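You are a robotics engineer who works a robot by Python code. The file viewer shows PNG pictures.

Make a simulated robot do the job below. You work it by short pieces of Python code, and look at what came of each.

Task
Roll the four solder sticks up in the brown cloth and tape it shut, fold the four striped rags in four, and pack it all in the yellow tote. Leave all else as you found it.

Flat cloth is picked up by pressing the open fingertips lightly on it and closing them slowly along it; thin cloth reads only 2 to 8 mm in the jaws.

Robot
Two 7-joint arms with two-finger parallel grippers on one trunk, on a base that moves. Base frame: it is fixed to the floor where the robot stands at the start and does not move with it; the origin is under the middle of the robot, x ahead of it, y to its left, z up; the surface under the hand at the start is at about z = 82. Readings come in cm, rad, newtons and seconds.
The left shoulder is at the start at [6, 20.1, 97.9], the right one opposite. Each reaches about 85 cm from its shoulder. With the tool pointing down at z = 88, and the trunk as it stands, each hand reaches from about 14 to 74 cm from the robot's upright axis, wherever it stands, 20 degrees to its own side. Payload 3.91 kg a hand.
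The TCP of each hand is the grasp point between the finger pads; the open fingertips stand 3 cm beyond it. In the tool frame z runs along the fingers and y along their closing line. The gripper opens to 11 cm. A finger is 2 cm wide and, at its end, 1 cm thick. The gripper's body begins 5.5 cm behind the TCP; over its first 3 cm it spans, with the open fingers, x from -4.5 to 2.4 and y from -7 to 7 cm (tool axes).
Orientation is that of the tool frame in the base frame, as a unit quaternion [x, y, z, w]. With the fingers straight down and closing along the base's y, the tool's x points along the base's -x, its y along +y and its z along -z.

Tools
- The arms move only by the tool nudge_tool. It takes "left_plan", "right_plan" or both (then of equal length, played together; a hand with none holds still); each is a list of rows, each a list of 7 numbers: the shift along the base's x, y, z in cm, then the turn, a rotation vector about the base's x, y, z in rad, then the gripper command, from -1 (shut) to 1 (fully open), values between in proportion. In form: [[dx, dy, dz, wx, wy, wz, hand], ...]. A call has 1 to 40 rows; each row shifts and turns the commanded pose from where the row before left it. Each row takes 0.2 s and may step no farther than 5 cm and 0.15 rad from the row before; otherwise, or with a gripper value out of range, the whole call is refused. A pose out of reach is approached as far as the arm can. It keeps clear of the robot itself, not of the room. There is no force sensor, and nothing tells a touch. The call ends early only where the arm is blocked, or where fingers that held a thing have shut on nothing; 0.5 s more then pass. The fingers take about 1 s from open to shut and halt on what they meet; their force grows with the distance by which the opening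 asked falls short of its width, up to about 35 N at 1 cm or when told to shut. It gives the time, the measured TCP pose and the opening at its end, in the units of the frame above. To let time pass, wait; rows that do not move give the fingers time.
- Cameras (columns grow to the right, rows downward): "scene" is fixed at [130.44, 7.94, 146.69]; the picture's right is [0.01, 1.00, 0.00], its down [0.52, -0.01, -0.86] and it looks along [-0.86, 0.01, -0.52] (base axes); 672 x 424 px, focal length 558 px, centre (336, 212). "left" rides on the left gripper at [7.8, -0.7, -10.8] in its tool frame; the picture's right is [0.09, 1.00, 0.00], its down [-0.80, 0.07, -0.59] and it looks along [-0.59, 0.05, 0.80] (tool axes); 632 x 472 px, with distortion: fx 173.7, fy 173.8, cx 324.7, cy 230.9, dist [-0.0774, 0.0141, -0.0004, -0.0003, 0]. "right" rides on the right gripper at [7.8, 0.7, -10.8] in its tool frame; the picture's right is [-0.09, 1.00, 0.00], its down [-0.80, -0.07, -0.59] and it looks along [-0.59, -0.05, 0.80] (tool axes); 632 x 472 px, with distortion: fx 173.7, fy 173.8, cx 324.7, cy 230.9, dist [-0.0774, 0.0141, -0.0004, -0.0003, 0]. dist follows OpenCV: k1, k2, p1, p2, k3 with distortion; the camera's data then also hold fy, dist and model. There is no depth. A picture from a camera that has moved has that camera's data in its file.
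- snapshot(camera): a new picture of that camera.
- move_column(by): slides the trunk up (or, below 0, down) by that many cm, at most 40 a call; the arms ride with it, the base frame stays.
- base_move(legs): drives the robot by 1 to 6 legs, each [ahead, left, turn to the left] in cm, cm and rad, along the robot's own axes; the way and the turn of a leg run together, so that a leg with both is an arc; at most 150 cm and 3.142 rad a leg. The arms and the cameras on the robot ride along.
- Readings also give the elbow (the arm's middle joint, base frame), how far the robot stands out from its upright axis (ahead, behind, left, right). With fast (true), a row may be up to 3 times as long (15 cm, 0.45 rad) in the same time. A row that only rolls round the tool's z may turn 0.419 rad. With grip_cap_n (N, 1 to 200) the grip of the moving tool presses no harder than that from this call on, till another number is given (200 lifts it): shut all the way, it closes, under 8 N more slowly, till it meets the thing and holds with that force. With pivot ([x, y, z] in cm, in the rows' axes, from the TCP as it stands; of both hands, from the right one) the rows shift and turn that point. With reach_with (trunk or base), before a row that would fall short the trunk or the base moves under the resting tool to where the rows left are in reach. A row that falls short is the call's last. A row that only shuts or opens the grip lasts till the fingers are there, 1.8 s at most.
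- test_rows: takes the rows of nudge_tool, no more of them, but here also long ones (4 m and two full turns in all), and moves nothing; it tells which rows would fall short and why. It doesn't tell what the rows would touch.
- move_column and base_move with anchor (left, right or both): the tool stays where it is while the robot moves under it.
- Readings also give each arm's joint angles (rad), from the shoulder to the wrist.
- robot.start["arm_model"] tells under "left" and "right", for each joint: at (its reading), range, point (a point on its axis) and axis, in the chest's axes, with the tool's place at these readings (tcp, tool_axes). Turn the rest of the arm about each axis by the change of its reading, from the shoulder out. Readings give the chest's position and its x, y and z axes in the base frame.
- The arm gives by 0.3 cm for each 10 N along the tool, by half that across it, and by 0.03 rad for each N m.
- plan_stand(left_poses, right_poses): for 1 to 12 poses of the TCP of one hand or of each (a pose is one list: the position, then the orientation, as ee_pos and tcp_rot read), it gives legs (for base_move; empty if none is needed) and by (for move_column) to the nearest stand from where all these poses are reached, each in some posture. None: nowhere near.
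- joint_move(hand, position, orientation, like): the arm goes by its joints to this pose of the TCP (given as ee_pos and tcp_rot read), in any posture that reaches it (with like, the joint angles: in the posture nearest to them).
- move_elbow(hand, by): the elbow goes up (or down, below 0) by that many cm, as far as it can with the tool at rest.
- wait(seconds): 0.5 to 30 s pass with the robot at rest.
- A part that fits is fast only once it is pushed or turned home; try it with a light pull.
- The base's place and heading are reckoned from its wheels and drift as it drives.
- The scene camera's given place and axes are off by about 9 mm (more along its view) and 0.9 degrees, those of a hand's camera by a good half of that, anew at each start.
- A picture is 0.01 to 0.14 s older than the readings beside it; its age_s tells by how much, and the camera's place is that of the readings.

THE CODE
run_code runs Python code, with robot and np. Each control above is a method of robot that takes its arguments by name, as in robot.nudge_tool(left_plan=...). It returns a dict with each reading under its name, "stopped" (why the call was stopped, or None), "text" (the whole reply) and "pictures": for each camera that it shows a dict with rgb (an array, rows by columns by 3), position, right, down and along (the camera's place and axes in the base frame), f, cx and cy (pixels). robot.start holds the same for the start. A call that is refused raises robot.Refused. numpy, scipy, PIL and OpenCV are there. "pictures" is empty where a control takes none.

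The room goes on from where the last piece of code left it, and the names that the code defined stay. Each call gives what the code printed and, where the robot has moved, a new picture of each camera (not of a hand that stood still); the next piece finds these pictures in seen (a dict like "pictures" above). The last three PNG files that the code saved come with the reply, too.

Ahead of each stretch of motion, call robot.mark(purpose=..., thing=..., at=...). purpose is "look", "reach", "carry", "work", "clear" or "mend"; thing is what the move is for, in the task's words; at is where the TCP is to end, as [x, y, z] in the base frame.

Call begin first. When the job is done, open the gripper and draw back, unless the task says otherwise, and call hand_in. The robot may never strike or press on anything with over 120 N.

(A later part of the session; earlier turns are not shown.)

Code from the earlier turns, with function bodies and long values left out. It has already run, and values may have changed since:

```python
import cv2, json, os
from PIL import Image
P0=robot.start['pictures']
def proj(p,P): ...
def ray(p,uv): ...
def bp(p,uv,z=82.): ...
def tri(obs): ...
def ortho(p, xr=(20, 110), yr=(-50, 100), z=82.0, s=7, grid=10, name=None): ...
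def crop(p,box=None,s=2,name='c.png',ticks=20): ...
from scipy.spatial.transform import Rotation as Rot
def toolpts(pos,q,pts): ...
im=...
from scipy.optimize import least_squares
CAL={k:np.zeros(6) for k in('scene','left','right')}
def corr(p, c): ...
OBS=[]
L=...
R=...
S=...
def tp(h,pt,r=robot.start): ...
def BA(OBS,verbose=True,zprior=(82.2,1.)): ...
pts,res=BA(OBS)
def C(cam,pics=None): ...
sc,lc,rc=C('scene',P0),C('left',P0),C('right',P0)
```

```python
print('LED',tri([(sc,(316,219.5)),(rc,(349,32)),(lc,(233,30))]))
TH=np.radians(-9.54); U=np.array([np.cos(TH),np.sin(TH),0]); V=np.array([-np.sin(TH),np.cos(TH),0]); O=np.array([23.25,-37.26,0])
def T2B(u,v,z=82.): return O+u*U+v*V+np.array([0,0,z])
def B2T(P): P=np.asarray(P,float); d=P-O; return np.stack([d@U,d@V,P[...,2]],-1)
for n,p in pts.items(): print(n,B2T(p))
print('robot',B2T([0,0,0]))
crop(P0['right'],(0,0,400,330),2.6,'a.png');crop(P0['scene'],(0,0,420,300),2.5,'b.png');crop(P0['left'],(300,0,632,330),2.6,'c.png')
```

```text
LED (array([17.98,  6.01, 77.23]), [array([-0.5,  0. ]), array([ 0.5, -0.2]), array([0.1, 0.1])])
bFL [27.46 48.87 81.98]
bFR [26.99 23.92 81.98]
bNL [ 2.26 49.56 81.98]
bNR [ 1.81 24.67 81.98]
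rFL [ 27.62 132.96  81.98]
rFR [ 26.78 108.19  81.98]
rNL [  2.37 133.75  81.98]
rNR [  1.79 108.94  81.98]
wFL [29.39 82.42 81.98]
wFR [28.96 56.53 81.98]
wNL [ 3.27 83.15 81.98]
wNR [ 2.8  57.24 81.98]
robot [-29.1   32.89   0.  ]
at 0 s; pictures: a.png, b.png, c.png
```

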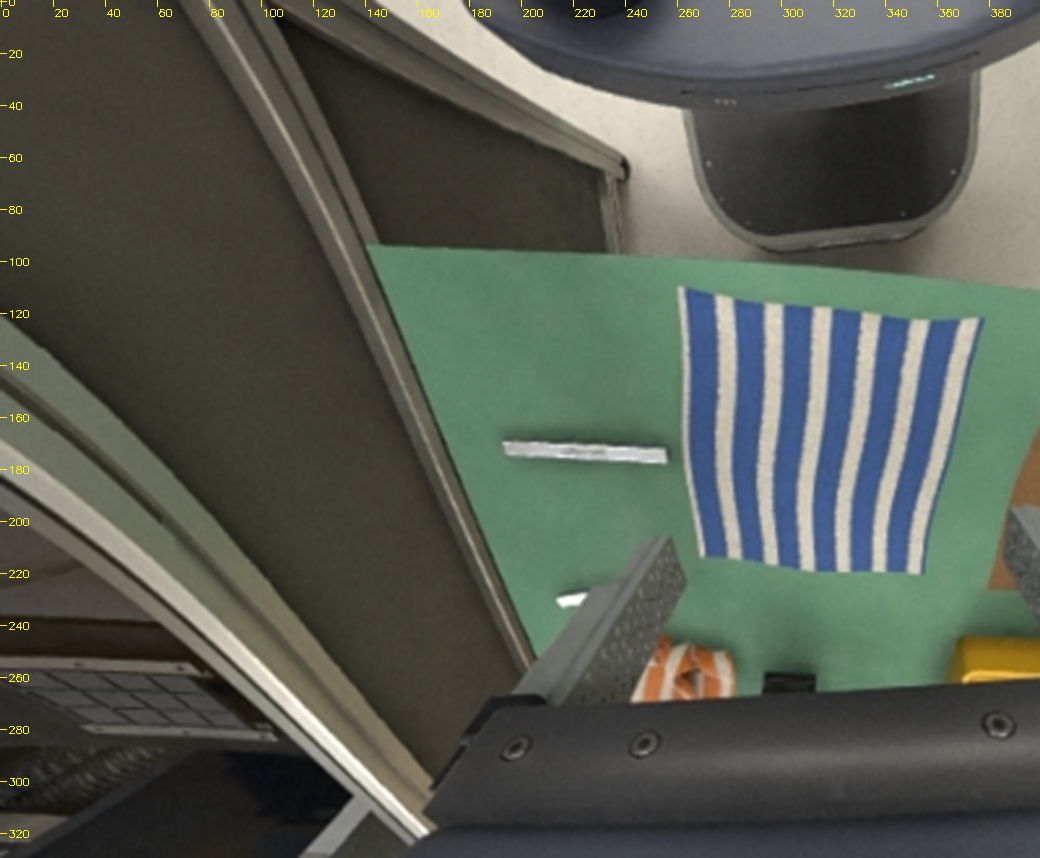

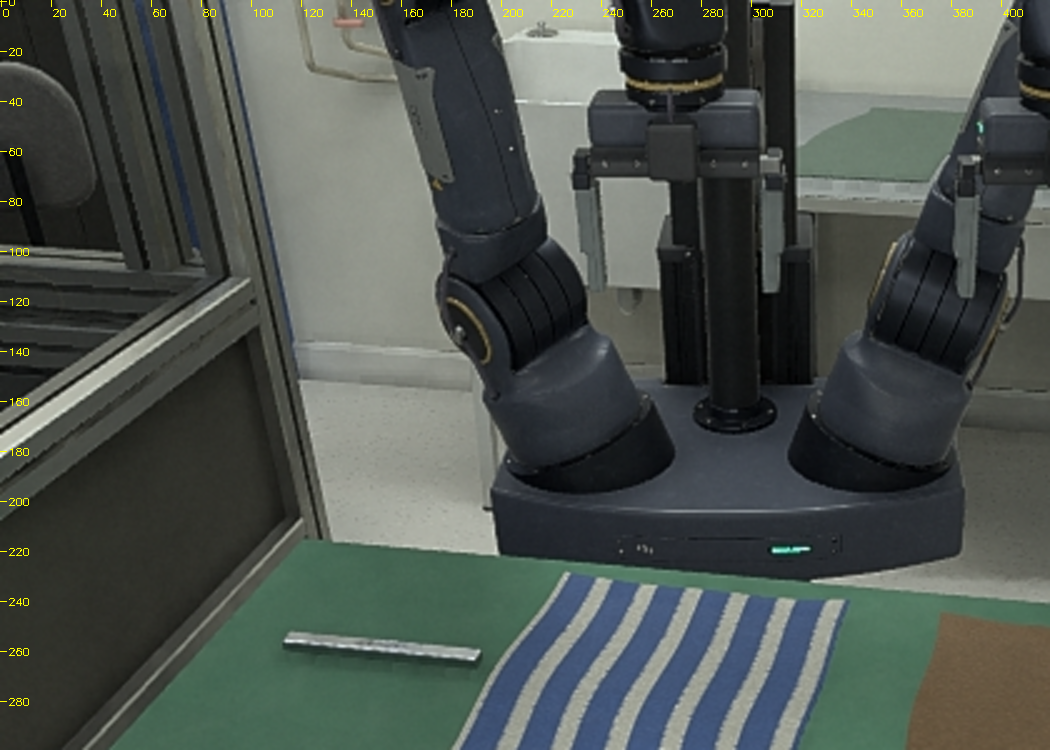

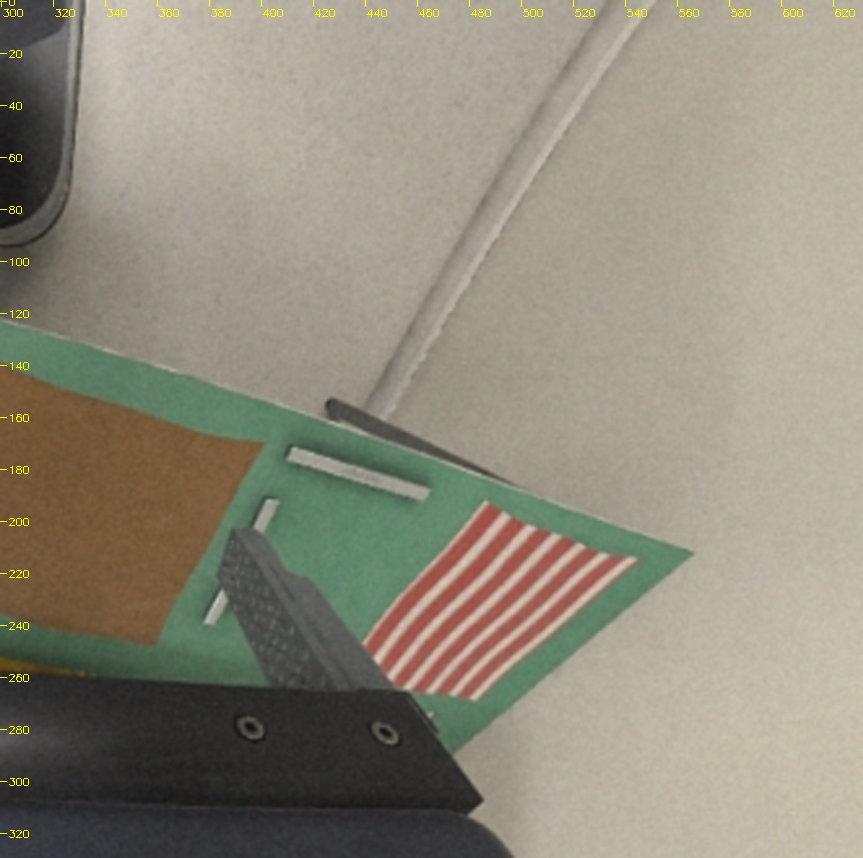

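```python
print('post foot',B2T(bp(rc,(238,64),0)),'frame bottom',B2T(bp(rc,(236,95),0)))
print('wall base',B2T(bp(lc,[(530,0),(490,70),(441,158)],0)))
print('table leg foot',B2T(bp(lc,[(425,154),(226,95)],0)))
print('base front',B2T(bp(rc,[(300,96),(350,90),(264,45),(377,45)],20)),bp(rc,[(300,96),(350,90),(264,45),(377,45)],20))
print('enclosure',B2T(tri([(sc,(121,208)),(rc,(103,5))])[0]))
# arm model
AM=robot.start['arm_model']
def fk(h,q,chest=None):
    m=AM[h]; R=np.eye(3); t=np.zeros(3); P=[];A=[]
    for i in range(7):
        a=np.array(m['axis'][i]);a/=np.linalg.norm(a); p=np.array(m['point'][i])
        P.append(R@p+t);A.append(R@a)
        Ri=Rot.from_rotvec(a*(q[i]-m['at'][i])).as_matrix()
        t=R@(p-Ri@p)+t; R=R@Ri
    return R@np.array(m['tcp'])+t, R@np.array(m['tool_axes']).T, np.array(P)
print(fk('left',robot.start['left_joint angles']))
import inspect
print([a for a in dir(robot) if not a.startswith('_')])
print(robot.test_rows(right_plan=[[4,-25,-28,0,0,0,1]]))
```

```text
post foot [-17.29 -10.92  -0.  ] frame bottom [ -2.9  -14.64   0.  ]
wall base [[-70.58 144.2    0.  ]
 [-47.9  146.28   0.  ]
 [  1.75 147.68   0.  ]]
table leg foot [[  2.74 135.02   0.  ]
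 [  2.83   3.81  -0.  ]]
base front [[ -3.41  25.53  20.  ]
 [ -7.67  49.62  20.  ]
 [-21.47   9.62  20.  ]
 [-25.08  59.09  20.  ]] [[ 24.12 -11.52  20.  ]
 [ 23.91  12.94  20.  ]
 [  3.67 -24.21  20.  ]
 [  8.31  25.17  20.  ]]
enclosure [-12.87  -6.93  74.78]
(array([36.52, 25.01, 15.79]), array([[-1.,  0.,  0.],
       [ 0.,  1.,  0.],
       [-0.,  0., -1.]]), array([[  5.89,  14.57, -15.08],
       [  5.88,  20.08,   0.04],
       [  6.  ,  23.53,   9.58],
       [  6.3 ,  31.57,  31.83],
       [ 15.95,  29.45,  33.25],
       [ 36.46,  24.95,  36.29],
       [ 36.48,  24.97,  29.29]]))
['Refused', 'start']
{'stopped': None, 'text': 'every row is in reach', 'every row is in reach': '', 'pictures': {}}
at 0 s; pictures: scene
```

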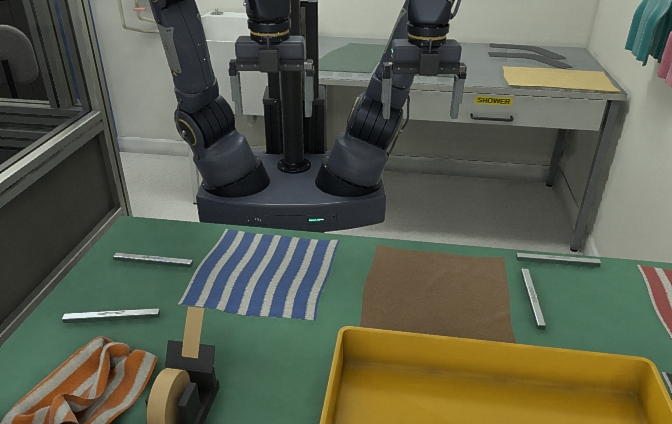

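```python
ST=dict(robot.start)
def upd(r):
    global ST
    for k,v in r.items():
        if k not in('pictures',): ST[k]=v
    if r.get('stopped'): print('STOPPED:',r['stopped'])
    return r
# scene camera fixed in the table frame
def RT(): return np.stack([U,V,[0,0,1.]],0)   # base->table rotation
def camT(p):
    q=dict(p); q['position']=B2T(p['position'])
    for k in('right','down','along'): q[k]=RT()@p[k]
    return q
SCT=camT(sc)
def cam(name,pics=None):
    pics=pics or seen
    if name=='scene':
        q=dict(SCT); q['rgb']=pics['scene']['rgb']; return q
    return camT(corr(pics[name],CAL[name]))
def snap(name):
    return cam(name,robot.snapshot(camera=name)['pictures'])
PT={n:B2T(p) for n,p in pts.items()}
def drive(u,v,hd=0.):
    x,y,h=ST['robot x, y, heading']; t=T2B(u,v,0); dh=TH+hd-h
    d=Rot.from_euler('z',-(h+dh/2)).apply([t[0]-x,t[1]-y,0]); k=1 if abs(dh)<1e-4 else (dh/2)/np.sin(dh/2)
    leg=[float(d[0]*k),float(d[1]*k),float(dh)]; print('leg',leg)
    r=upd(robot.base_move(legs=[leg])); x,y,h=ST['robot x, y, heading']; print('robot in table frame',B2T([x,y,0]),h-TH); return r
robot.mark(purpose='reach',thing='solder sticks and brown cloth',at=[50,53,113])
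r=drive(-25,68);print(r['text'])
```

```text
leg [6.778688488642269, 34.673462622024175, -0.16250441064025903]
robot in table frame [-24.97  67.81   0.  ] 0.005504410640259028
t: 2.3
left_ee_pos: [50.09, 52.62, 113.59]
left_tcp_rot: [0.081, 0.997, 0.001, 0.0]
left_gripper_width: 11.0
left_joint angles: [-0.183, 0.014, 0.07, 1.496, -0.346, 1.714, 0.215]
left_elbow: [21.3, 64.0, 129.7]
right_ee_pos: [46.84, 26.88, 114.27]
right_tcp_rot: [0.081, 0.997, 0.0, -0.001]
right_gripper_width: 11.0
right_joint angles: [-0.815, 0.394, -0.065, 1.278, -0.23, 1.712, 0.75]
right_elbow: [21.1, 9.7, 130.5]
trunk travel left (down, up): [-42.3, 16.7]
robot x, y, heading: [9.86, 33.75, -0.161]
stands out: [43.0, 29.0, 38.0, 30.0]
chest position: [9.91, 33.78, 97.91]
chest axes: [[0.9873, -0.1591, -0.0009], [0.1591, 0.9873, -0.0002], [0.0009, 0.0, 1.0]]
at 2 s; pictures: scene, right, left
```

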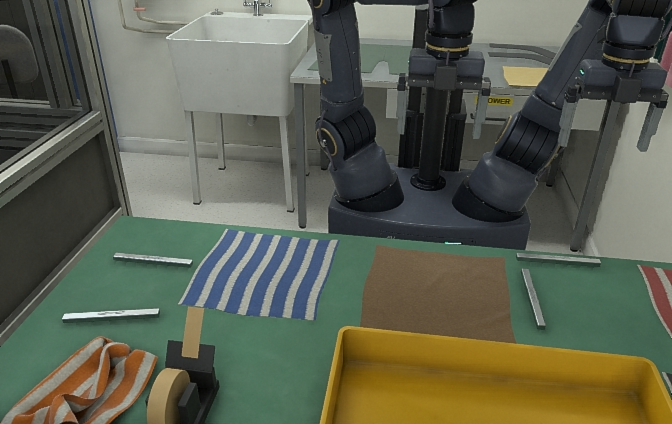

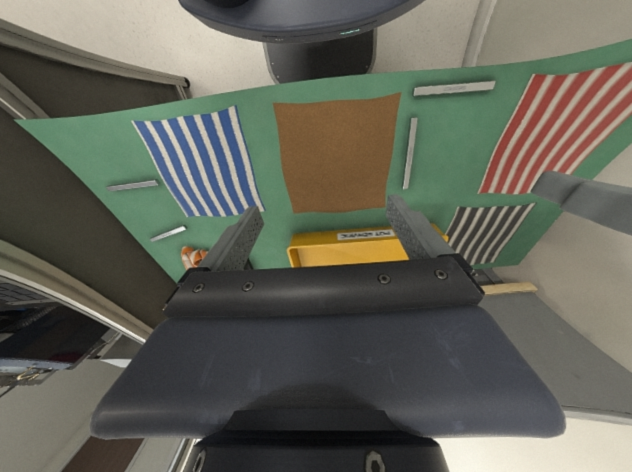

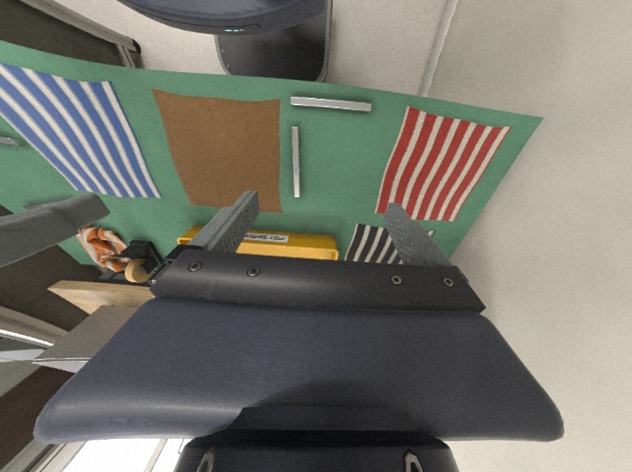

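```python
P1=dict(seen)
def over(p,P,box=None,s=2,name='a.png',lines=None):
    im=crop(p,box,s,None); u0,v0=(box[:2] if box else (0,0))
    for u,v in proj(p,np.array(P,float).reshape(-1,3)):
        if abs(u)<5e3 and abs(v)<5e3: cv2.circle(im,(int((u-u0+.5)*s),int((v-v0+.5)*s)),2,(255,0,255),-1)
    Image.fromarray(im).save(name); return im
over(cam('right'),list(PT.values()),(100,60,560,290),2.6,'a.png');over(cam('left'),list(PT.values()),(60,60,560,300),2.4,'b.png')
Image.fromarray(crop(seen['right']['rgb'][::-1,::-1],(220,215,320,255),8,None,0)).save('c.png')
```

```text
at 2 s; pictures: a.png, b.png, c.png
```

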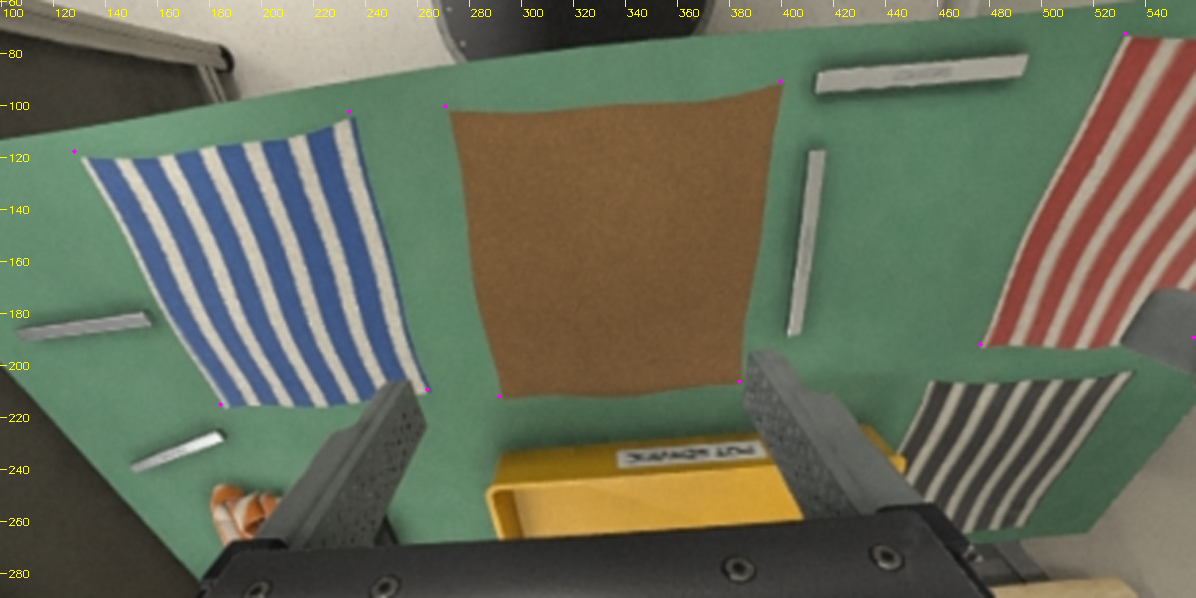

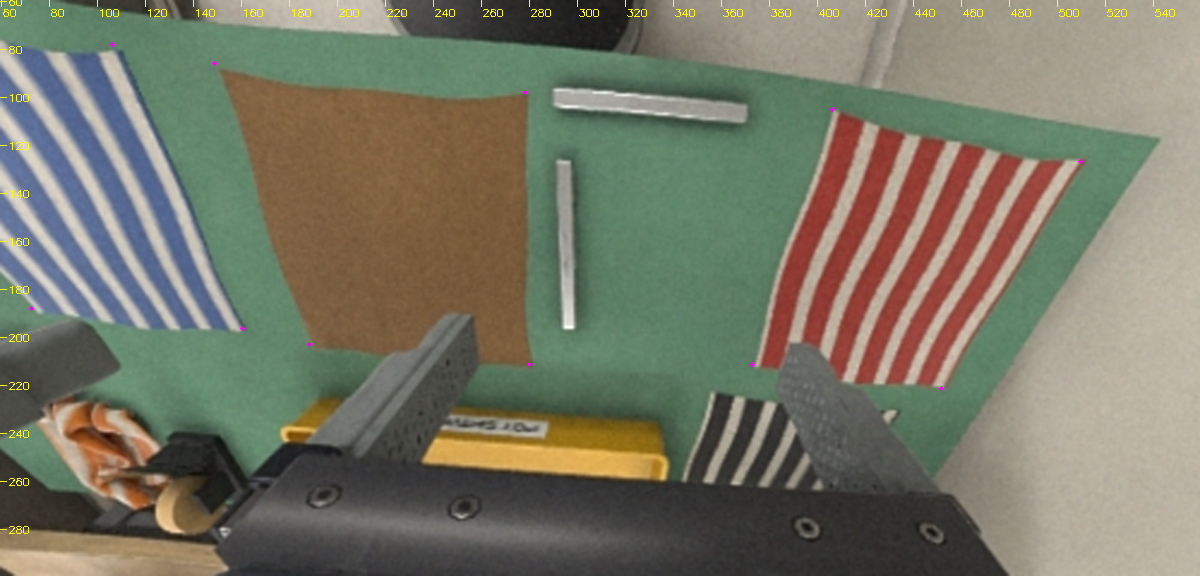

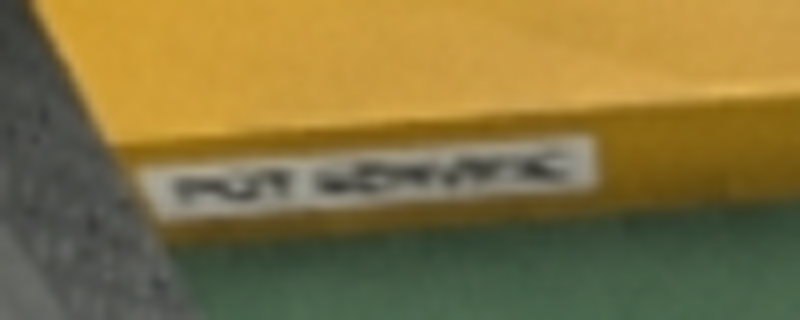

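```python
R1={'bNR':(130.7,119.9),'bNL':(236,104.5),'bFR':(185.3,216),'bFL':(264.5,210.3),'wNR':(272.6,102.6),'wNL':(400.7,92.2),'wFR':(292.2,212.2),'wFL':(384.9,206.8),'rNR':(533,73.3),'rFR':(476.8,193.3),'gNR':(457.2,206),'gNL':(535.7,202.2)}
L1={'bNL':(109.9,79.9),'bFL':(161.6,197.4),'wNR':(151.2,88.3),'wNL':(279.5,98.7),'wFR':(189.5,203.7),'wFL':(280.8,211.6),'rNR':(407.4,105.3),'rNL':(510.8,126.2),'rFR':(373.7,212.4),'rFL':(452.4,221.2),'gNR':(355.8,222.8),'gNL':(434,229.9)}
OB=[(0,)+o for o in OBS]
for c,D in(('left',L1),('right',R1)):
    for n,uv in D.items(): OB.append((1,c,P1[c],n,uv,.6))
PIV={0:np.zeros(3),1:np.array([9.86,33.75,0])}
def stx(P,k,e):  # told -> true
    return Rot.from_euler('z',e[2]).apply(np.array(P)-PIV[k])+PIV[k]+[e[0],e[1],0]
def BA2(OB,zprior=(82.,.5)):
    names=sorted({o[3] for o in OB if isinstance(o[3],str)}); cams=['scene','left','right']; ns=max(o[0] for o in OB)
    x0=[np.concatenate([CAL[c] for c in cams]),[82.],np.zeros(3*ns)]
    for n in names:
        o=[o for o in OB if isinstance(o[3],str) and o[3]==n][0]; x0.append(bp(o[2],o[4])[:2])
    x0=np.concatenate(x0); b=19+3*ns
    def f(x):
        r=[]
        for k,c,p,n,uv,s in OB:
            q=corr(p,x[cams.index(c)*6:][:6]); e=x[19+3*(k-1):][:3] if k else np.zeros(3)
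            if c!='scene' and k:
                q['position']=stx(q['position'],k,e); Rz=Rot.from_euler('z',e[2])
                for a in('right','down','along'): q[a]=Rz.apply(q[a])
            X=np.r_[x[b+2*names.index(n):][:2],x[18]] if isinstance(n,str) else stx(n,k,e)
            r+=list((proj(q,X[None])[0]-uv)/s)
        r+=list(x[:3]/np.array([.5,.5,.9]))+list(x[3:6]/.011)
        for i in(6,12): r+=list(x[i:i+3]/.35)+list(x[i+3:i+6]/.006)
        r.append((x[18]-zprior[0])/zprior[1])
        return np.array(r)
    s=least_squares(f,x0,loss='soft_l1',f_scale=2); x=s.x
    for i,c in enumerate(cams): CAL[c]=x[i*6:i*6+6]
    cov=np.linalg.inv(s.jac.T@s.jac)
    print('z',x[18],'+-',cov[18,18]**.5,'rms',np.sqrt(np.mean(f(x)**2)))
    for c in cams: print(c,np.round(CAL[c],4).tolist())
    return {n:np.r_[x[b+2*i:][:2],x[18]] for i,n in enumerate(names)},x[19:b].reshape(-1,3)
O0,TH0=O.copy(),TH
def setframe(Onew,THnew):
    global O,TH,U,V
    O=np.array(Onew,float);TH=THnew;U=np.array([np.cos(TH),np.sin(TH),0]);V=np.array([-np.sin(TH),np.cos(TH),0])
def refit(k):
    global SCT,PT
    pts,E=BA2(OB); print('E',E.round(4).tolist())
    setframe(O0,TH0); SCT=camT(corr(P0['scene'],CAL['scene'])); PT={n:B2T(p) for n,p in pts.items()}
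    e=E[k-1]; setframe(Rot.from_euler('z',-e[2]).apply(O0-PIV[k]-[e[0],e[1],0])+PIV[k],TH0-e[2])
refit(1)
print({n:p[:2].round(1).tolist() for n,p in PT.items()})
ortho(cam('scene'),(-3,45),(0,105),82.9,11,5,'a.png');ortho(cam('right'),(-3,45),(0,105),82.9,11,5,'b.png');ortho(cam('left'),(-3,60),(40,145),82.9,11,5,'c.png')
```

```text
z 81.91830841998049 +- 0.17215668566020187 rms 0.46200746909515683
scene [-0.057, -0.1199, -0.7869, 0.0034, 0.0104, -0.003]
left [0.1991, 0.1929, 0.6653, 0.0077, -0.0002, -0.0051]
right [0.2165, -0.0999, 0.5422, 0.0021, -0.0005, 0.0017]
E [[-0.2749, -0.0737, -0.0033]]
{'bFL': [27.4, 48.8], 'bFR': [26.9, 23.9], 'bNL': [2.2, 49.6], 'bNR': [1.8, 24.6], 'gNL': [31.1, 128.4], 'gNR': [30.7, 103.8], 'rFL': [27.4, 132.8], 'rFR': [26.9, 108.2], 'rNL': [2.1, 133.7], 'rNR': [1.6, 109.0], 'wFL': [29.2, 82.4], 'wFR': [28.8, 56.5], 'wNL': [3.2, 83.2], 'wNR': [2.8, 57.3]}
at 2 s; pictures: a.png, b.png, c.png
```

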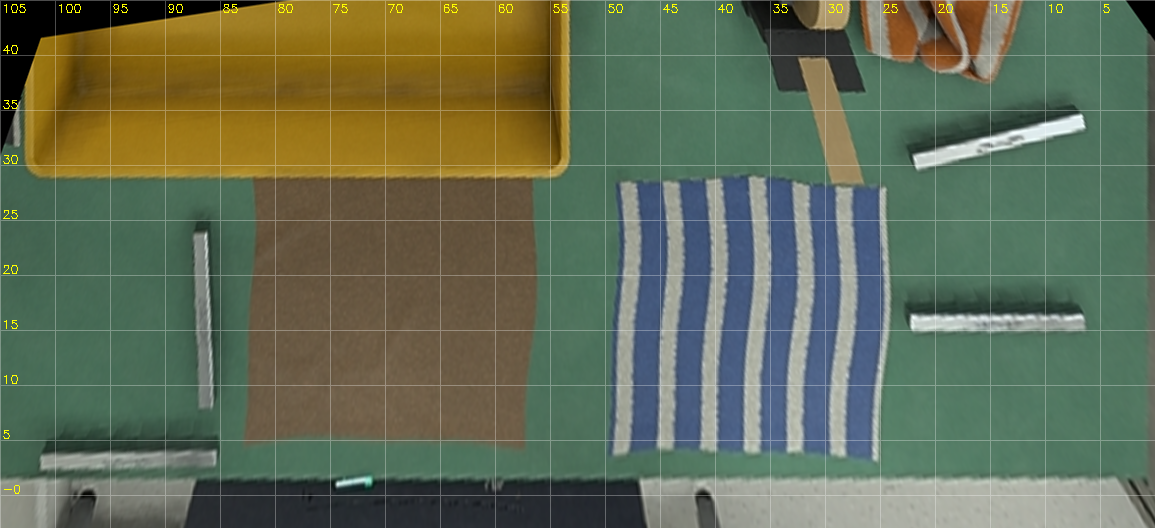

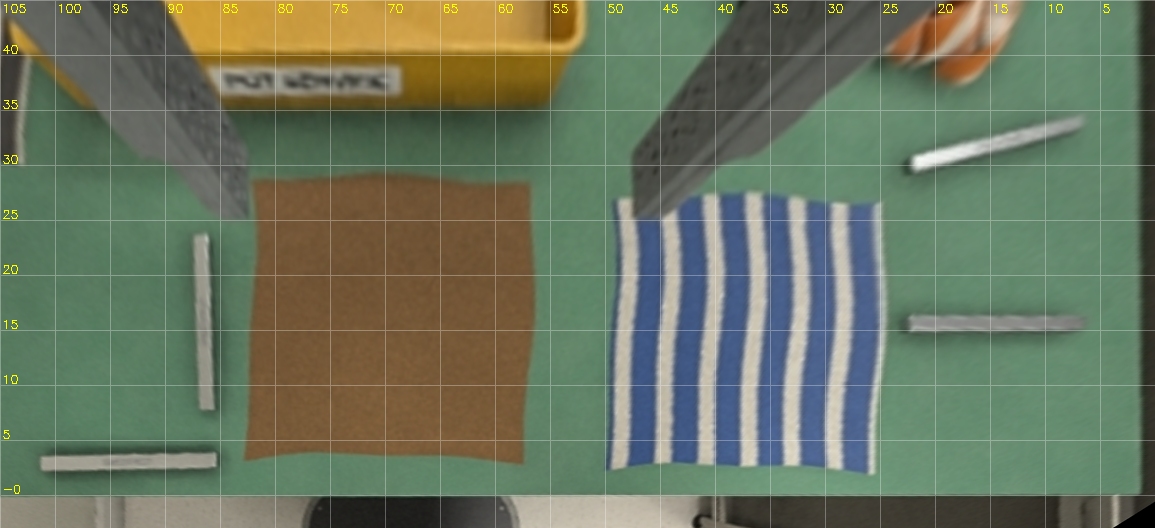

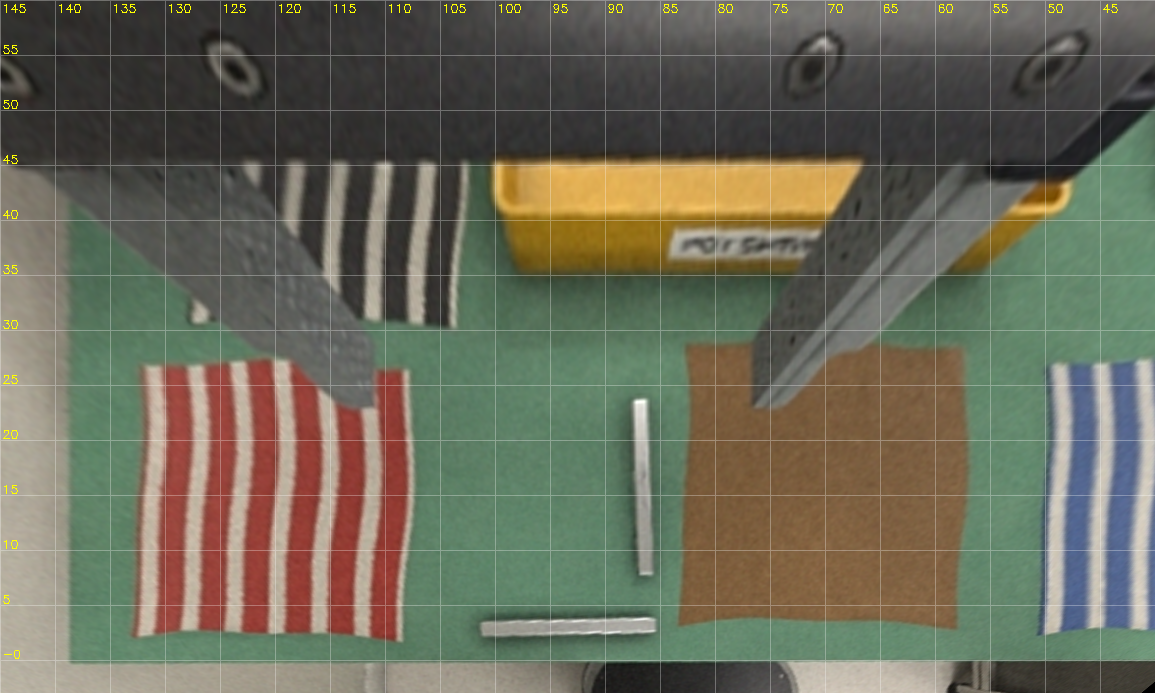

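```python
from scipy.spatial.transform import Slerp
from scipy.interpolate import PchipInterpolator
R0=np.diag([-1.,1,-1])
def ori(yaw,ru=0.,rv=0.):
    # yaw about the vertical, then lean about the table's u and v axes (degrees)
    return Rot.from_rotvec(np.radians([ru,rv,0])).as_matrix()@Rot.from_euler('z',yaw,degrees=True).as_matrix()@R0
def meas(h):
    R=RT()@Rot.from_quat(ST[h+'_tcp_rot']).as_matrix()
    return B2T(ST[h+'_ee_pos'])+3*R[:,2],R,ST[h+'_gripper_width']
CMD={}
def sync(h,w=None):
    p,R,ww=meas(h); CMD[h]=(p,R,CMD[h][2] if (w is None and h in CMD) else (ww if w is None else w))
sync('left');sync('right')
def K(p=None,R=None,w=None,n=None,v=None): return dict(p=p,R=R,w=w,n=n,v=v)
def build(keys,smooth=True,start=None):
    # keys: {hand:[K,...]} equal lengths; p is the fingertip centre in the table frame
    hs=list(keys); m=len(keys[hs[0]]); S={}
    for h in hs:
        s=[(start or CMD)[h]]
        for k in keys[h]:
            a=s[-1]; s.append((a[0] if k['p'] is None else np.array(k['p'],float),a[1] if k['R'] is None else k['R'],a[2] if k['w'] is None else k['w']))
        S[h]=s
    ns=[]
    for i in range(m):
        n=1
        for h in hs:
            k=keys[h][i];a,b=S[h][i],S[h][i+1]
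            ang=Rot.from_matrix(b[1]@a[1].T).magnitude(); d=np.linalg.norm((b[0]-3*b[1][:,2])-(a[0]-3*a[1][:,2]))
            n=max(n,k['n'] or 1,int(np.ceil(d/(k['v'] or 3.2)-1e-6)),int(np.ceil(ang/.13-1e-6)))
        ns.append(n)
    t=np.r_[0,np.cumsum(ns)]; tt=np.arange(t[-1]+1); out={}
    for h in hs:
        P=np.array([s[0] for s in S[h]])
        if smooth:
            Pi=PchipInterpolator(np.r_[-1,t,t[-1]+1],np.vstack([P[0],P,P[-1]]))(tt)
            Pl=np.stack([np.interp(tt,t,P[:,j]) for j in range(3)],1)
            Pi=.7*Pi+.3*Pl
        else: Pi=np.stack([np.interp(tt,t,P[:,j]) for j in range(3)],1)
        Ri=Slerp(t,Rot.from_matrix([s[1] for s in S[h]]))(tt).as_matrix()
        Wi=np.interp(tt,t,[s[2] for s in S[h]])
        out[h]=list(zip(Pi,Ri,Wi))
    return out
def torows(tr):
    rows=[]
    for a,b in zip(tr[:-1],tr[1:]):
        d=RT().T@((b[0]-3*b[1][:,2])-(a[0]-3*a[1][:,2])); w=RT().T@Rot.from_matrix(b[1]@a[1].T).as_rotvec()
        rows.append([float(x) for x in(*d,*w,np.clip(2*b[2]/11-1,-1,1))])
    return rows
def show(hs=('left','right')):
    for h in hs:
        p,R,w=meas(h); c=CMD[h]
        print(h,'tip',p,'err',p-c[0],'rot err',np.degrees(Rot.from_matrix(R@c[1].T).as_rotvec()),'w',w,'elbow',B2T(ST[h+'_elbow']).round(0),'q',np.array(ST[h+'_joint angles']))
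def test(left=None,right=None,smooth=True):
    tr=build({h:k for h,k in(('left',left),('right',right)) if k},smooth); rows={h+'_plan':torows(t) for h,t in tr.items()}
    n=len(list(rows.values())[0])
    if n>40:
        k=int(np.ceil(n/40)); rows={h+'_plan':torows(t[::k]+([t[-1]] if n%k else [])) for h,t in tr.items()}
    r=robot.test_rows(**rows); print(n,'rows:',r['text']); return r['text'].startswith('every')
def go(left=None,right=None,smooth=True,mark=None,**kw):
    tr=build({h:k for h,k in(('left',left),('right',right)) if k},smooth); rows={h:torows(t) for h,t in tr.items()}
    n=len(list(rows.values())[0])
    for h in rows:
        a=np.array(rows[h]); assert np.linalg.norm(a[:,:3],axis=1).max()<=5 and np.linalg.norm(a[:,3:6],axis=1).max()<=.15,('step',np.linalg.norm(a[:,:3],axis=1).max())
    if mark:
        h=mark[2] if len(mark)>2 else list(tr)[-1]; p,R,_=tr[h][-1]; tc=p-3*R[:,2]
        robot.mark(purpose=mark[0],thing=mark[1],at=[round(float(x),1) for x in T2B(*tc)])
    parts=int(np.ceil(n/40)); cut=np.linspace(0,n,parts+1).astype(int)
    for i,j in zip(cut[:-1],cut[1:]):
        r=upd(robot.nudge_tool(**{h+'_plan':rows[h][i:j] for h in rows},**kw))
        for h in tr: CMD[h]=tr[h][j]
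        if r.get('stopped'):
            print(r['text'])
            for h in tr: sync(h)
            raise RuntimeError('stopped')
    return r
ZT=81.95
Lk=[K([15.75,86.45,ZT+7],ori(1.9),4.5)]
Rk=[K([32.1,14.2,ZT+7],ori(103.7),4.5)]
Lk=[K([14.5,88,ZT+17],ori(1.2),6)]+Lk
Rk=[K([27.5,23,ZT+17],ori(80),6)]+Rk
if test(Lk,Rk):
    go(Lk,Rk,mark=('reach','solder sticks'));show()
```

```text
21 rows: every row is in reach
left tip [15.73 86.49 88.94] err [-0.02  0.04 -0.01] rot err [-0.02  0.23 -0.34] w 4.48 elbow [ -9.  97. 129.] q [-0.15  0.32  0.03  1.9  -0.41  1.03  0.44]
right tip [32.05 14.15 88.99] err [-0.05 -0.05  0.04] rot err [ 0.13 -0.22 -0.14] w 4.48 elbow [  5.  29. 114.] q [ 0.46  0.9  -0.07  0.53 -0.25  1.54 -2.32]
at 8 s; pictures: scene, right, left
```

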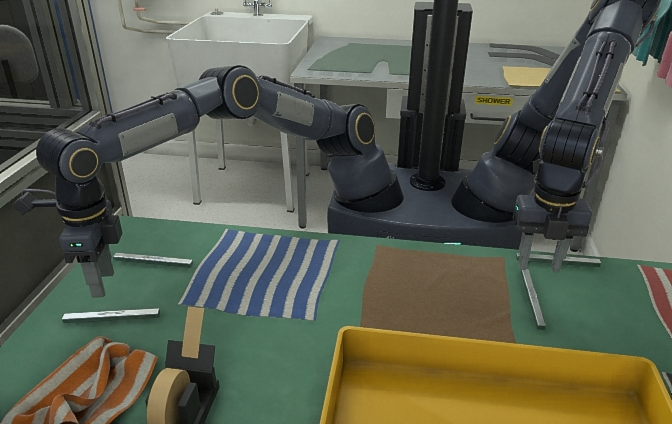

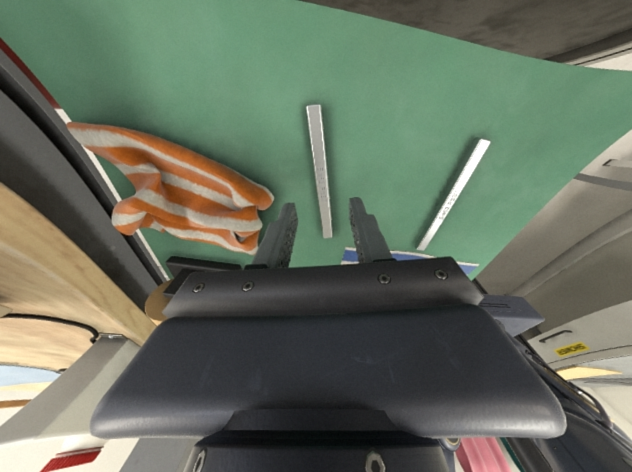

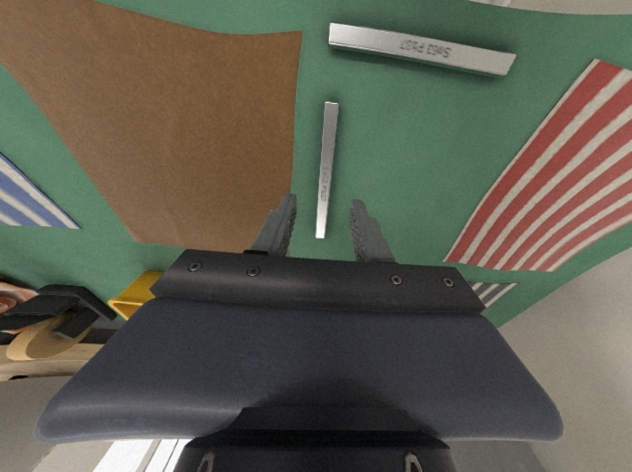

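```python
P2=dict(seen)
ortho(cam('left'),(-1,31),(70,104),82.9,25,2,'a.png');ortho(cam('right'),(10,62),(0,36),82.9,18,2,'b.png');crop(seen['left'],(260,0,540,260),3.5,'c.png')
```

```text
at 8 s; pictures: a.png, b.png, c.png
```

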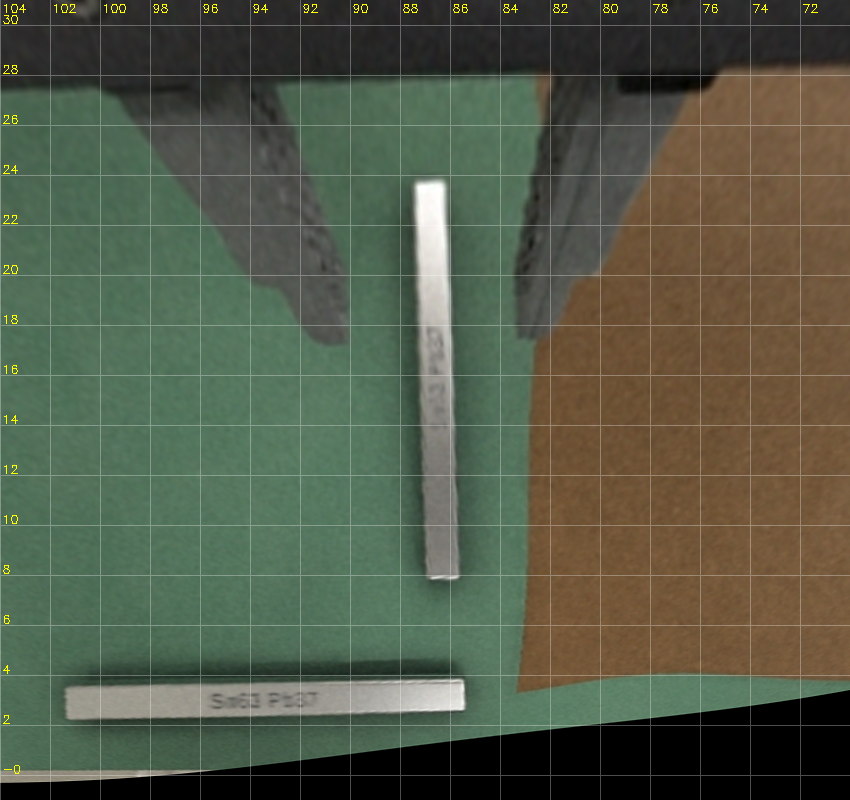

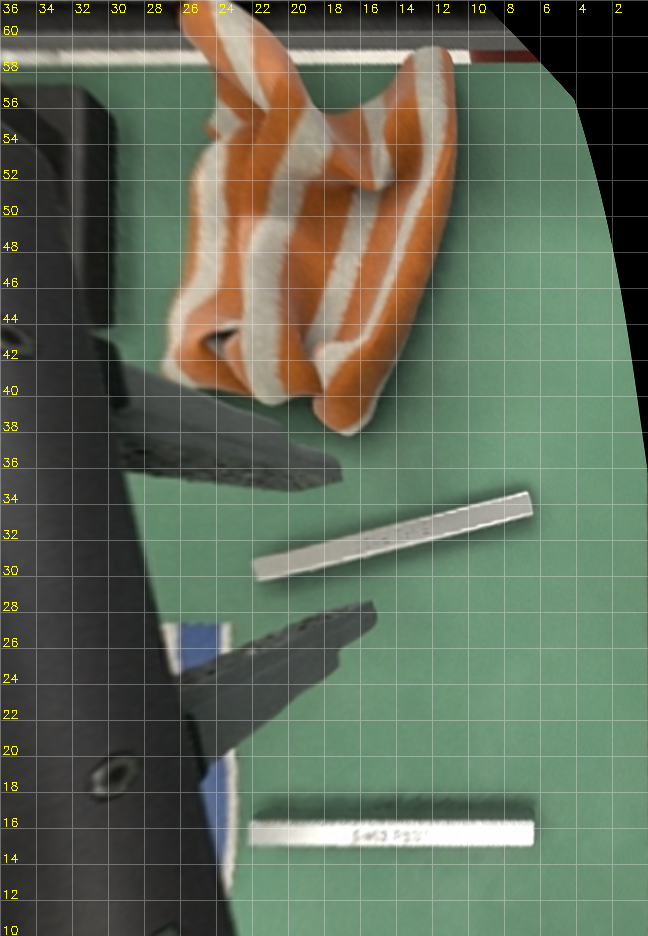

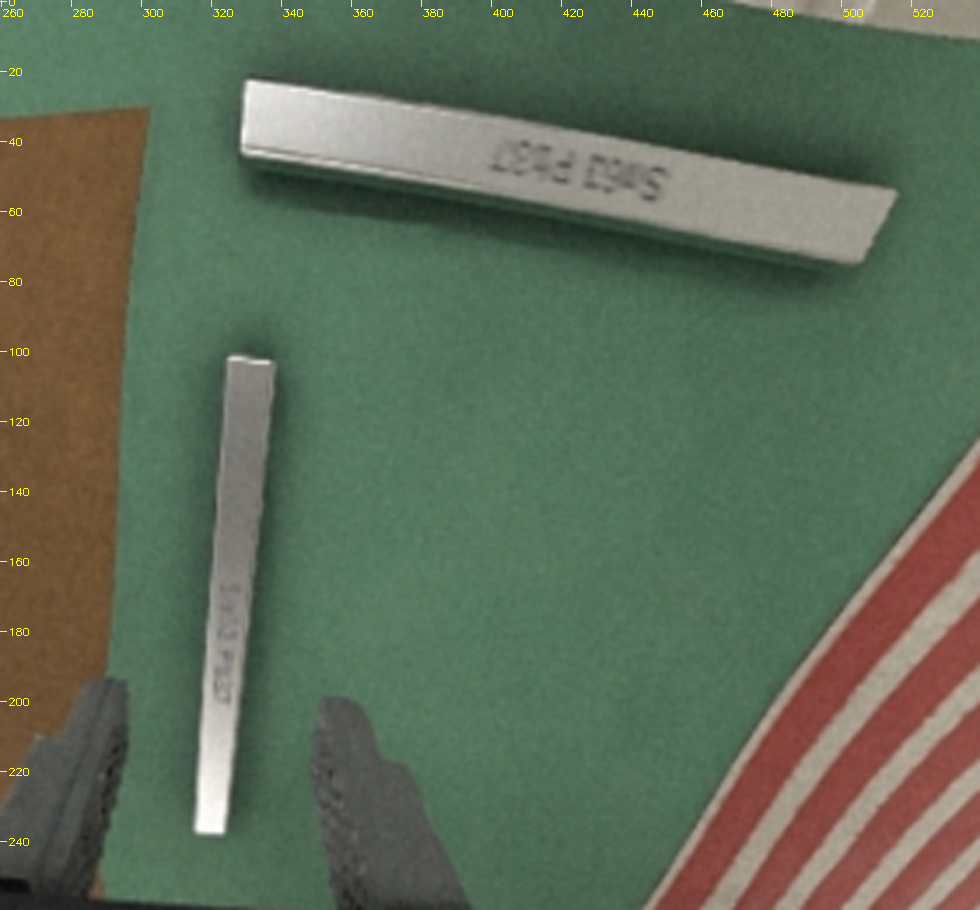

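```python
Lk=[K([15.83,86.55,ZT+1],ori(1.9),3.4,v=2),K([15.83,86.55,ZT-.2],n=3)]
Rk=[K([32.2,14.25,ZT+1],ori(103.7),3.4,v=2),K([32.2,14.25,ZT-.2],n=3)]
r=go(Lk,Rk,mark=('reach','solder sticks'));show()
```

```text
left tip [15.74 86.58 82.02] err [-0.09  0.03  0.27] rot err [-0.13  0.1  -0.  ] w 3.35 elbow [ -5.  97. 127.] q [-0.12  0.45 -0.02  1.98 -0.48  0.81  0.49]
right tip [32.13 14.24 81.94] err [-0.07 -0.01  0.19] rot err [ 0.32  0.06 -0.14] w 3.37 elbow [  5.  29. 112.] q [ 0.49  0.95 -0.07  0.65 -0.25  1.37 -2.3 ]
at 10 s; pictures: scene, right, left
```

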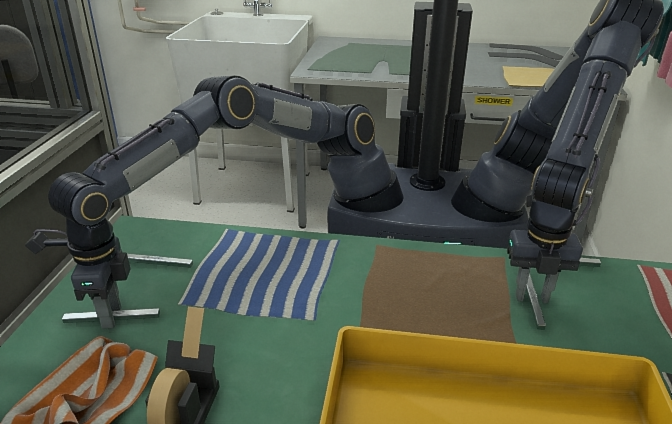

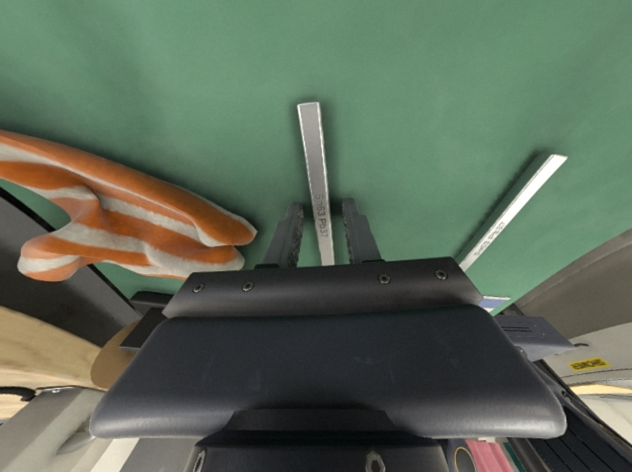

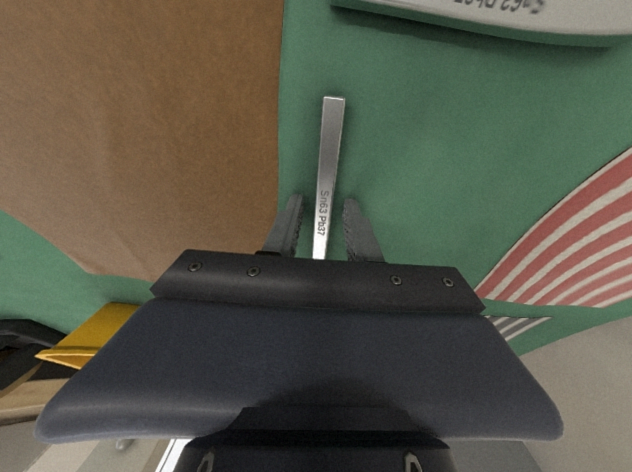

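```python
ZH={'left':82.02,'right':81.96}
zl,zr=ZH['left'],ZH['right']
Lk=[K([15.83,86.55,zl+.15],n=1),K(w=0)]
Rk=[K([32.2,14.25,zr+.15],n=1),K(w=0)]
go(Lk,Rk,mark=('reach','solder sticks'));print(ST['left_gripper_width'],ST['right_gripper_width'])
assert .8<ST['left_gripper_width']<1.6 and .8<ST['right_gripper_width']<1.6
Lk=[K([15.3,86.9,zl+3],n=3),K([6.2,93.3,zl+2.6],ori(-88.8)),K([5.95,93.45,zl+.6],n=3),K([5.95,93.45,zl+.13],n=2)]
Rk=[K([31.6,14.25,zr+3],n=3),K([19,14.3,zr+2.6],ori(90)),K([18.6,14.3,zr+.6],n=3),K([18.6,14.3,zr+.13],n=2)]
if test(Lk,Rk):
    go(Lk,Rk,mark=('carry','solder sticks'));show()
```

```text
1.33 1.35
21 rows: every row is in reach
left tip [ 5.82 93.53 82.22] err [-0.13  0.08  0.07] rot err [0.13 0.34 0.29] w 1.33 elbow [-14. 100. 129.] q [ 0.2   0.16  0.11  2.29 -0.56  0.74 -1.22]
right tip [18.55 14.33 82.14] err [-0.05  0.03  0.05] rot err [0.32 0.03 0.27] w 1.33 elbow [ -4.  29. 122.] q [ 0.55  0.55 -0.16  1.35 -0.21  1.03 -2.16]
at 15 s; pictures: scene, right, left
```

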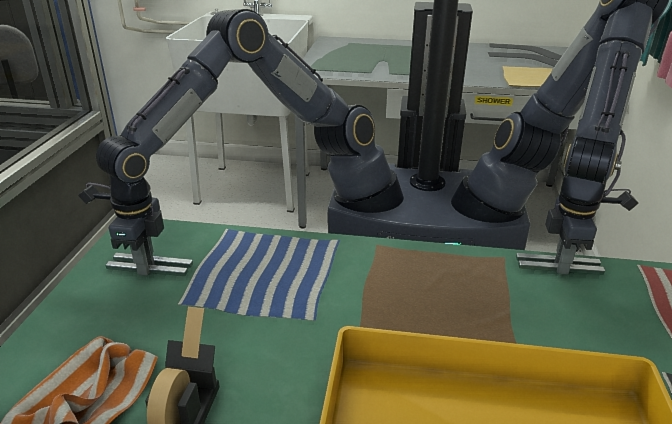

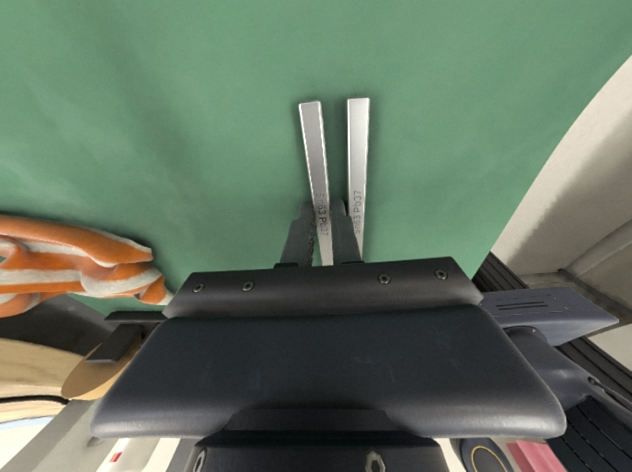

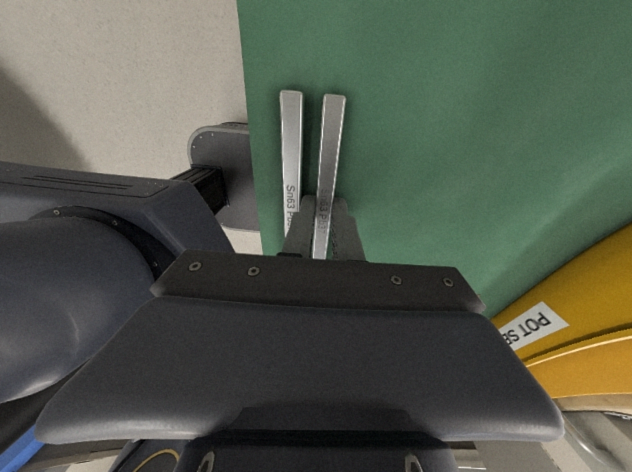

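```python
def regrip(u0,uc,v,z):
    return [K(w=1.95,n=1),K([u0,v,z+1.8],n=3),K([uc,v,z+1.8],w=5.6,n=3),K([uc,v,z+.17],n=3),K(w=2.9,n=5),K(w=0,n=1)]
Lk=regrip(5.95,4.55,93.45,zl);Rk=regrip(18.6,17.17,14.3,zr)
go(Lk,Rk,mark=('reach','solder sticks'));show()
```

```text
left tip [ 4.49 93.5  82.22] err [-0.06  0.05  0.03] rot err [-0.1   0.23 -0.12] w 2.74 elbow [-15. 100. 129.] q [ 0.21  0.13  0.11  2.33 -0.56  0.73 -1.23]
right tip [17.13 14.31 82.17] err [-0.04  0.01  0.04] rot err [-0.32 -0.03  0.02] w 2.74 elbow [ -5.  29. 122.] q [ 0.56  0.52 -0.17  1.4  -0.22  1.   -2.16]
at 25 s; pictures: scene, right, left
```

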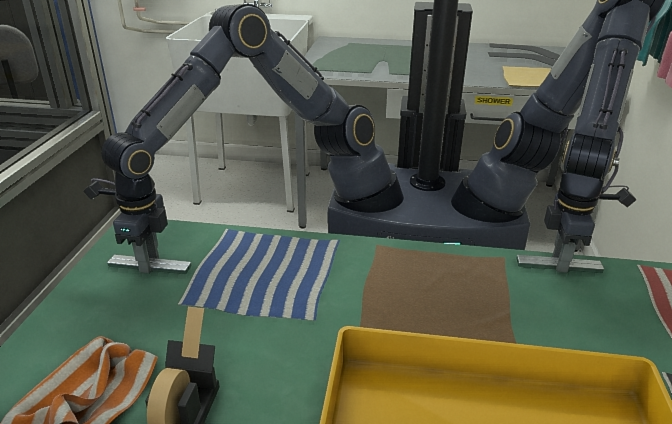

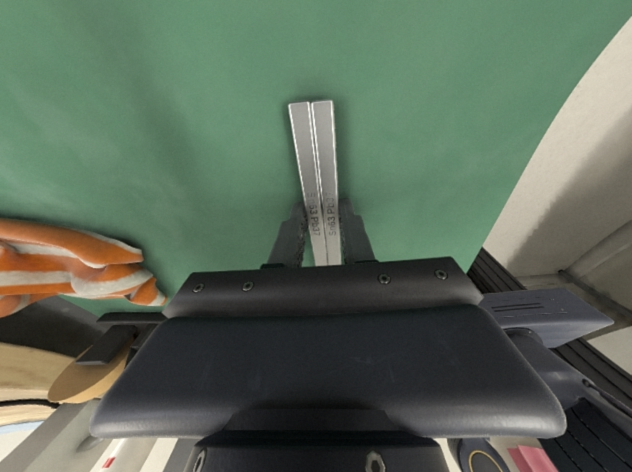

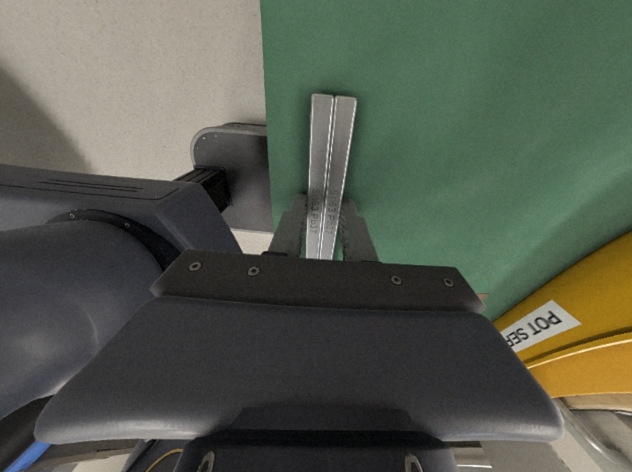

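```python
US,VS=12.2,69.9
Lk=[K([4.9,92.5,zl+3],n=3),K([9,81,zl+4],ori(-89.5)),K([US,VS+.3,zl+2.5],ori(-90)),K([US,VS,zl+.9],n=3),K([US,VS,zl+.25],n=3)]
Rk=[K([17,15,zr+3.5],n=3),K([15.5,27,zr+6]),K([14,39,zr+6]),K([13.3,44,zr+6],n=3),K([13,46,zr+6],n=3)]
if test(Lk,Rk):
    go(Lk,Rk,mark=('carry','solder sticks','left'));show()
```

```text
17 rows: every row is in reach
left tip [12.12 69.93 82.28] err [-0.08  0.03  0.01] rot err [0.   0.   0.02] w 2.74 elbow [ -0.  91. 126.] q [-0.34  0.64  0.29  1.94 -0.61  0.89 -0.52]
right tip [12.96 46.04 87.93] err [-0.04  0.04 -0.03] rot err [0.16 0.01 0.27] w 2.74 elbow [-11.  37. 129.] q [-0.07  0.23  0.03  2.01 -0.43  0.98 -1.21]
at 31 s; pictures: scene, right, left
```

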